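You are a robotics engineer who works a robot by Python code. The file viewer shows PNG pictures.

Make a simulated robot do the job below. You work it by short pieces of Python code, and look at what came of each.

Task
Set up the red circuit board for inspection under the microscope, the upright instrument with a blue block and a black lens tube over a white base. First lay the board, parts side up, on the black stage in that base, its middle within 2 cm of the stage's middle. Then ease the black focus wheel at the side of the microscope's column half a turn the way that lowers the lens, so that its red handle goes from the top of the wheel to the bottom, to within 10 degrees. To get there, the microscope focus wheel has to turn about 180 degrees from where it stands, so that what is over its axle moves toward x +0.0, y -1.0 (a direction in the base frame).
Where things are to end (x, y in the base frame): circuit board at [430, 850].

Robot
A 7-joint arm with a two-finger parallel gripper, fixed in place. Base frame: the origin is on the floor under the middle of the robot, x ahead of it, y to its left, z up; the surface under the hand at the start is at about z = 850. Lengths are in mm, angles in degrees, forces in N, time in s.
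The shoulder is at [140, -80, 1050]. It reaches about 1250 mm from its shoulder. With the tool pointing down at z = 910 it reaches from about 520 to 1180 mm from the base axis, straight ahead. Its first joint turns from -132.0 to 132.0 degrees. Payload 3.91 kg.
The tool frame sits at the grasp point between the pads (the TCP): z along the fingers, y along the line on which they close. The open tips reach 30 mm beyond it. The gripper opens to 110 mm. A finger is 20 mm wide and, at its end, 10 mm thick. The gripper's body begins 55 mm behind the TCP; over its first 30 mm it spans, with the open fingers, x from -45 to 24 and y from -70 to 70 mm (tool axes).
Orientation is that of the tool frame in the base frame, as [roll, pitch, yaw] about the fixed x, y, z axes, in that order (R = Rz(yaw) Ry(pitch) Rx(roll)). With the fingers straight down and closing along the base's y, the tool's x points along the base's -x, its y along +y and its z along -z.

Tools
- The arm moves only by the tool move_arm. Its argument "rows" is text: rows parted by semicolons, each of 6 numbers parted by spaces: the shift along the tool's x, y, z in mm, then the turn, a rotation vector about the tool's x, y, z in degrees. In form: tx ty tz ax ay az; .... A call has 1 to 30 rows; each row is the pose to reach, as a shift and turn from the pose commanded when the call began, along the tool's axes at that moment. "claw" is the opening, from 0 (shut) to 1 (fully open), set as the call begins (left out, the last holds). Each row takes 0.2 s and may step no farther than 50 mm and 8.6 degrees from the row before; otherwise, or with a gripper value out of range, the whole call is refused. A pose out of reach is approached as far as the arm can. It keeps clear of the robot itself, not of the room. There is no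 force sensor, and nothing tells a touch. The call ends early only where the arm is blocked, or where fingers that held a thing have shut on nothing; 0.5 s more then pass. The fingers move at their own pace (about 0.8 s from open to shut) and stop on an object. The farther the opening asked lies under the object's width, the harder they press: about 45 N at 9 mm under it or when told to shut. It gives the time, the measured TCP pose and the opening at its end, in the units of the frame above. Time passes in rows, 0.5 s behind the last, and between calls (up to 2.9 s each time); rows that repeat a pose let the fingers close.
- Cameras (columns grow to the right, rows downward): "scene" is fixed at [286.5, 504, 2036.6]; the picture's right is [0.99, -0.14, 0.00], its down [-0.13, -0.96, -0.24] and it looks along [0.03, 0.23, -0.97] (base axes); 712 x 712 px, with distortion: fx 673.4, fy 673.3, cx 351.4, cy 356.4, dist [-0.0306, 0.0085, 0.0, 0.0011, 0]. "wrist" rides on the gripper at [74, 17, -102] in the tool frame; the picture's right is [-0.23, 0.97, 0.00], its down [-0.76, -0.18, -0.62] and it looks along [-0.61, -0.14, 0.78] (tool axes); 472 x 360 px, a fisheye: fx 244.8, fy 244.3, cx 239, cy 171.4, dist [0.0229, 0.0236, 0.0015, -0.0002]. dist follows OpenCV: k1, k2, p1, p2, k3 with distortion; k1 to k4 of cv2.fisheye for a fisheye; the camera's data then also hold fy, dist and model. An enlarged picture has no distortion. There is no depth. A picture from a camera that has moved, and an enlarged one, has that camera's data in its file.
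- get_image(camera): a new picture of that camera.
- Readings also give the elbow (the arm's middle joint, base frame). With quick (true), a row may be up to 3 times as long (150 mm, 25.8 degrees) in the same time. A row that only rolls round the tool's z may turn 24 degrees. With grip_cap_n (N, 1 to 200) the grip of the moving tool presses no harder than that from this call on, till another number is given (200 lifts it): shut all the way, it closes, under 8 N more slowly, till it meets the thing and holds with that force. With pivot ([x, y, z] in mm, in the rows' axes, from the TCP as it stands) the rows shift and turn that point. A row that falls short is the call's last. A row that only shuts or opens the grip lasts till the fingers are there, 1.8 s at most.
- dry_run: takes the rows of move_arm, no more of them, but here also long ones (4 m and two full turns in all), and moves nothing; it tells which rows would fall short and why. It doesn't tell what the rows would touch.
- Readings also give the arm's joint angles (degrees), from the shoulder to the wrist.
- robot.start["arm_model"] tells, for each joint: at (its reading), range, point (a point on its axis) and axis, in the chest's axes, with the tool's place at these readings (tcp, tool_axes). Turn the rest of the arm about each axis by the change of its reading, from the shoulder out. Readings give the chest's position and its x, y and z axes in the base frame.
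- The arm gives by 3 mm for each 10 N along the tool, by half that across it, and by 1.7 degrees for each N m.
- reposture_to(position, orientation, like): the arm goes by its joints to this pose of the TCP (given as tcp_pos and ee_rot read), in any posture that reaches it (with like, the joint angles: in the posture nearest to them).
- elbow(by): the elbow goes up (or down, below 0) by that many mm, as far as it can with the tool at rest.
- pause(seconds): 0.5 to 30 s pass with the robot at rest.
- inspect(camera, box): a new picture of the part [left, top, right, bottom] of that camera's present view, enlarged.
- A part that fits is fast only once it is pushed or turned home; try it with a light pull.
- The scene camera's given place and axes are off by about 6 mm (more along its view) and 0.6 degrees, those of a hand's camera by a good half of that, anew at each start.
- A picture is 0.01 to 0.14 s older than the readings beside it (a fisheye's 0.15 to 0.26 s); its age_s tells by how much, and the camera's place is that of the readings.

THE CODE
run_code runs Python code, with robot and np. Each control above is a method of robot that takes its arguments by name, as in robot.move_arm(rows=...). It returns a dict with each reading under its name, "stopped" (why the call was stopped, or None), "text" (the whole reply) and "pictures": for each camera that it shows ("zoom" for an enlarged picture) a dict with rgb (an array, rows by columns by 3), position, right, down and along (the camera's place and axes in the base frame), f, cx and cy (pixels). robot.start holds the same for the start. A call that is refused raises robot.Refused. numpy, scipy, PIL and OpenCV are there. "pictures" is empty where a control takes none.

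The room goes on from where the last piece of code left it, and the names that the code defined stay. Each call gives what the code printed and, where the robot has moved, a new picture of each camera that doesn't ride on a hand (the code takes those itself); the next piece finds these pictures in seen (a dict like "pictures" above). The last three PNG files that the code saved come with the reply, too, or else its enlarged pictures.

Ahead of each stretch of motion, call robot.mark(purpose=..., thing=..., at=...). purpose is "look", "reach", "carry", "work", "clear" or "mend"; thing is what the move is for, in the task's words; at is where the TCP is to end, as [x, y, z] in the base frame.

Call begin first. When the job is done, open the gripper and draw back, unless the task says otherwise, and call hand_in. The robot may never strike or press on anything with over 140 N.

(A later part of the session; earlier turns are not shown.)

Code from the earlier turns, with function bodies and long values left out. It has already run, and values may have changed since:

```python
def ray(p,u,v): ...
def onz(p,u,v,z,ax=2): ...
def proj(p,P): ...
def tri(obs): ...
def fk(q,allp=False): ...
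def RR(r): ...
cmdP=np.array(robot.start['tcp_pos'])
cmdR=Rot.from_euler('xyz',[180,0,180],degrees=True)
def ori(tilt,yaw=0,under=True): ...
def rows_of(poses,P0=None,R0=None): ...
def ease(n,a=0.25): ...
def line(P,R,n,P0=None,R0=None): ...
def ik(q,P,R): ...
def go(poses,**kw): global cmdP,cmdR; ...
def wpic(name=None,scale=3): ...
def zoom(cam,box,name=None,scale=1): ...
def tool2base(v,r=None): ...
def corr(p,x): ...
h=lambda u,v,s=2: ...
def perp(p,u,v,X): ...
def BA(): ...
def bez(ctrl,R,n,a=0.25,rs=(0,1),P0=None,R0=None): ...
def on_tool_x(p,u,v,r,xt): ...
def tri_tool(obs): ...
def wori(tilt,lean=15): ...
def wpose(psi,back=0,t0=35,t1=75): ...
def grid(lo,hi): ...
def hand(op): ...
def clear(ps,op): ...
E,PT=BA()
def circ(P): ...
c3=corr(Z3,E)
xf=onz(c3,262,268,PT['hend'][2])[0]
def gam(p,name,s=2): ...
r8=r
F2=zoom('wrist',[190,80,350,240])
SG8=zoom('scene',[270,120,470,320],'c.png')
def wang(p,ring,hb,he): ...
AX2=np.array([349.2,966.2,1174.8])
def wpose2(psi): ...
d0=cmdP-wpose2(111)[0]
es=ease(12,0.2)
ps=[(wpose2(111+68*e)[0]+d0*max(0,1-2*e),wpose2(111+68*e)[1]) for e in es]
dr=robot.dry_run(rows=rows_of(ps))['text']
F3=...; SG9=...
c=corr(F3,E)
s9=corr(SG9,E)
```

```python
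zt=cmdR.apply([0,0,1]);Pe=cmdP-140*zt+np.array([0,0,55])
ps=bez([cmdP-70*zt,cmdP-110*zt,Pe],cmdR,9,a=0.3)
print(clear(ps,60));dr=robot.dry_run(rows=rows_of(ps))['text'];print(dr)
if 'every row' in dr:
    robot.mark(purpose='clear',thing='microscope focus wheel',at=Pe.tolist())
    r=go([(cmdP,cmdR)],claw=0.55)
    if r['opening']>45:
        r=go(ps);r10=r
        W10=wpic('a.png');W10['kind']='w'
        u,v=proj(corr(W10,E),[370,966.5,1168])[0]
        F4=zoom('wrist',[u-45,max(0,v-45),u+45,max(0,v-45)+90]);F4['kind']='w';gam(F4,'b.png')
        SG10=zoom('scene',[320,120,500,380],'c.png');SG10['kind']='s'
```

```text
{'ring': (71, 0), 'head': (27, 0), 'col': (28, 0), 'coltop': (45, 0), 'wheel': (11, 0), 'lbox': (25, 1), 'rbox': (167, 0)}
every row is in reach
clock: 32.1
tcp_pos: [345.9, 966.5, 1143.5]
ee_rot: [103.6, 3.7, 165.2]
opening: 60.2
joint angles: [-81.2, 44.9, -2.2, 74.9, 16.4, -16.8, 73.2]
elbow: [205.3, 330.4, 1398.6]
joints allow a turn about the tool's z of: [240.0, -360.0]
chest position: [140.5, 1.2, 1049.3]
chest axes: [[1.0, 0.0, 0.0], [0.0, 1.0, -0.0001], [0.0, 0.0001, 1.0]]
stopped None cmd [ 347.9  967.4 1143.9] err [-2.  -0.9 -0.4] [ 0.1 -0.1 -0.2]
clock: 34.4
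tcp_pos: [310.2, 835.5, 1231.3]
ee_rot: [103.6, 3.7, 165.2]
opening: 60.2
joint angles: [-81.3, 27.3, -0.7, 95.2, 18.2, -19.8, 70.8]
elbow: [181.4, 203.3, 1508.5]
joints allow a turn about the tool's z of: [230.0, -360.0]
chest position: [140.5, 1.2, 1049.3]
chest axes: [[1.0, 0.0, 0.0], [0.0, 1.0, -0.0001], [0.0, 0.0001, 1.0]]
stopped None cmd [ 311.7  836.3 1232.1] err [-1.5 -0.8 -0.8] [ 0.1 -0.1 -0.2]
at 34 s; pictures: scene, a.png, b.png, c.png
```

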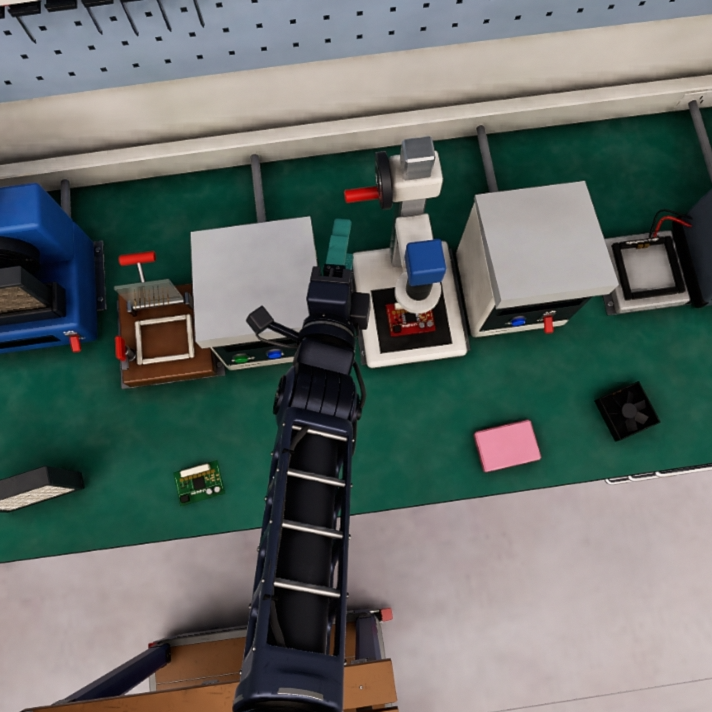

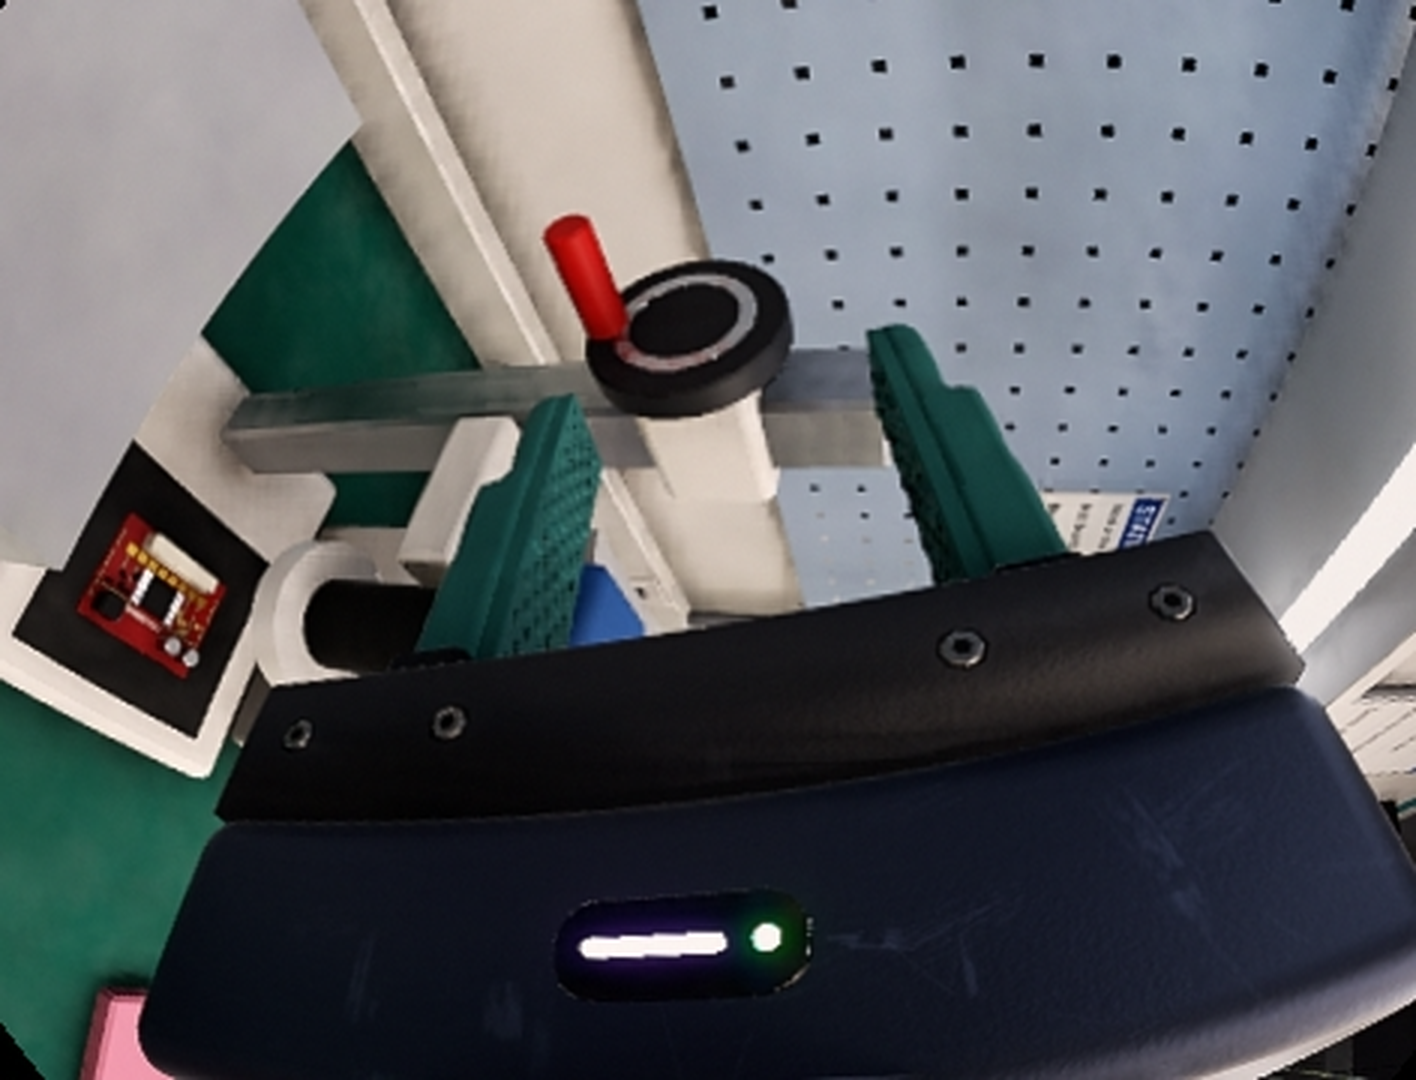

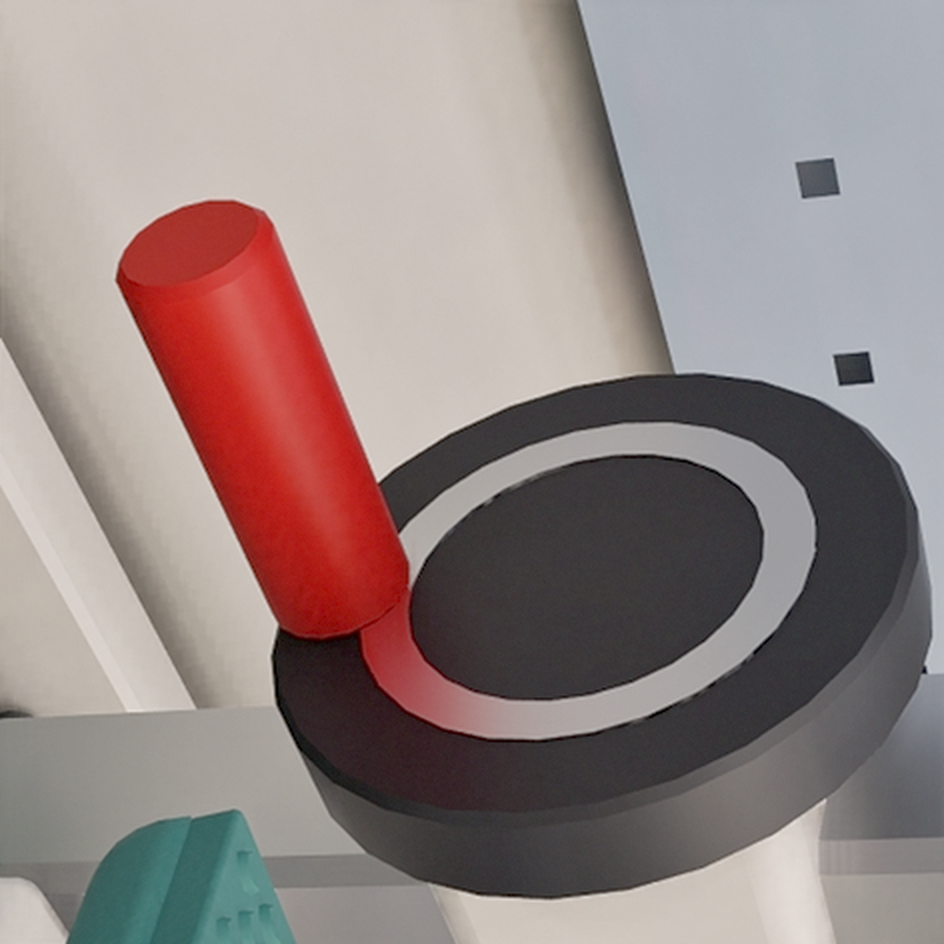

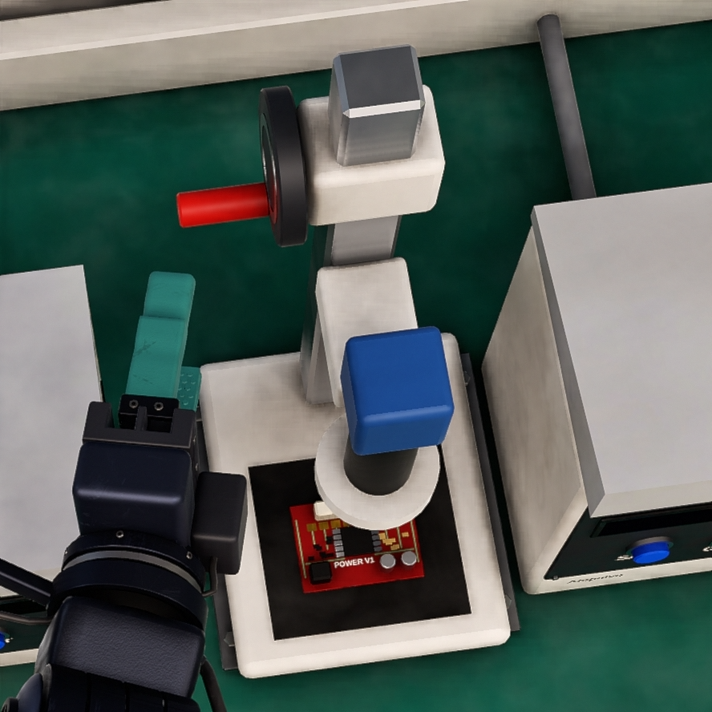

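```python
wang(F4,[(400,533),(440,492),(500,457),(570,432),(650,422),(720,430),(780,460),(812,505),(816,550),(795,610),(740,665),(660,712),(560,738),(480,738),(410,715),(372,675),(361,635)],[(280,625),(297,636),(320,638),(350,631),(378,618),(398,601),(408,580)],(192,240))
c=corr(SG10,E);print('board',(onz(c,290,506,879.4)+onz(c,424,576,879.4))/2,'stage',(onz(c,248,467,877.8)+onz(c,471,613,877.8))/2)
```

```text
(array([ 964. , 1178.1]), np.float64(27.8), 0.16) (array([ 963.8, 1146.9]), np.float64(8.8), 0.1) [ 329.5  962.2 1148.1] angle (179.6, 31.2) (176.5, 30.0)
board [427.4 848.9 879.4] stage [428.8 850.3 877.8]
at 34 s; pictures: none, as the robot has not moved
```

Request:
hand_in()

```text
Handed in.
```

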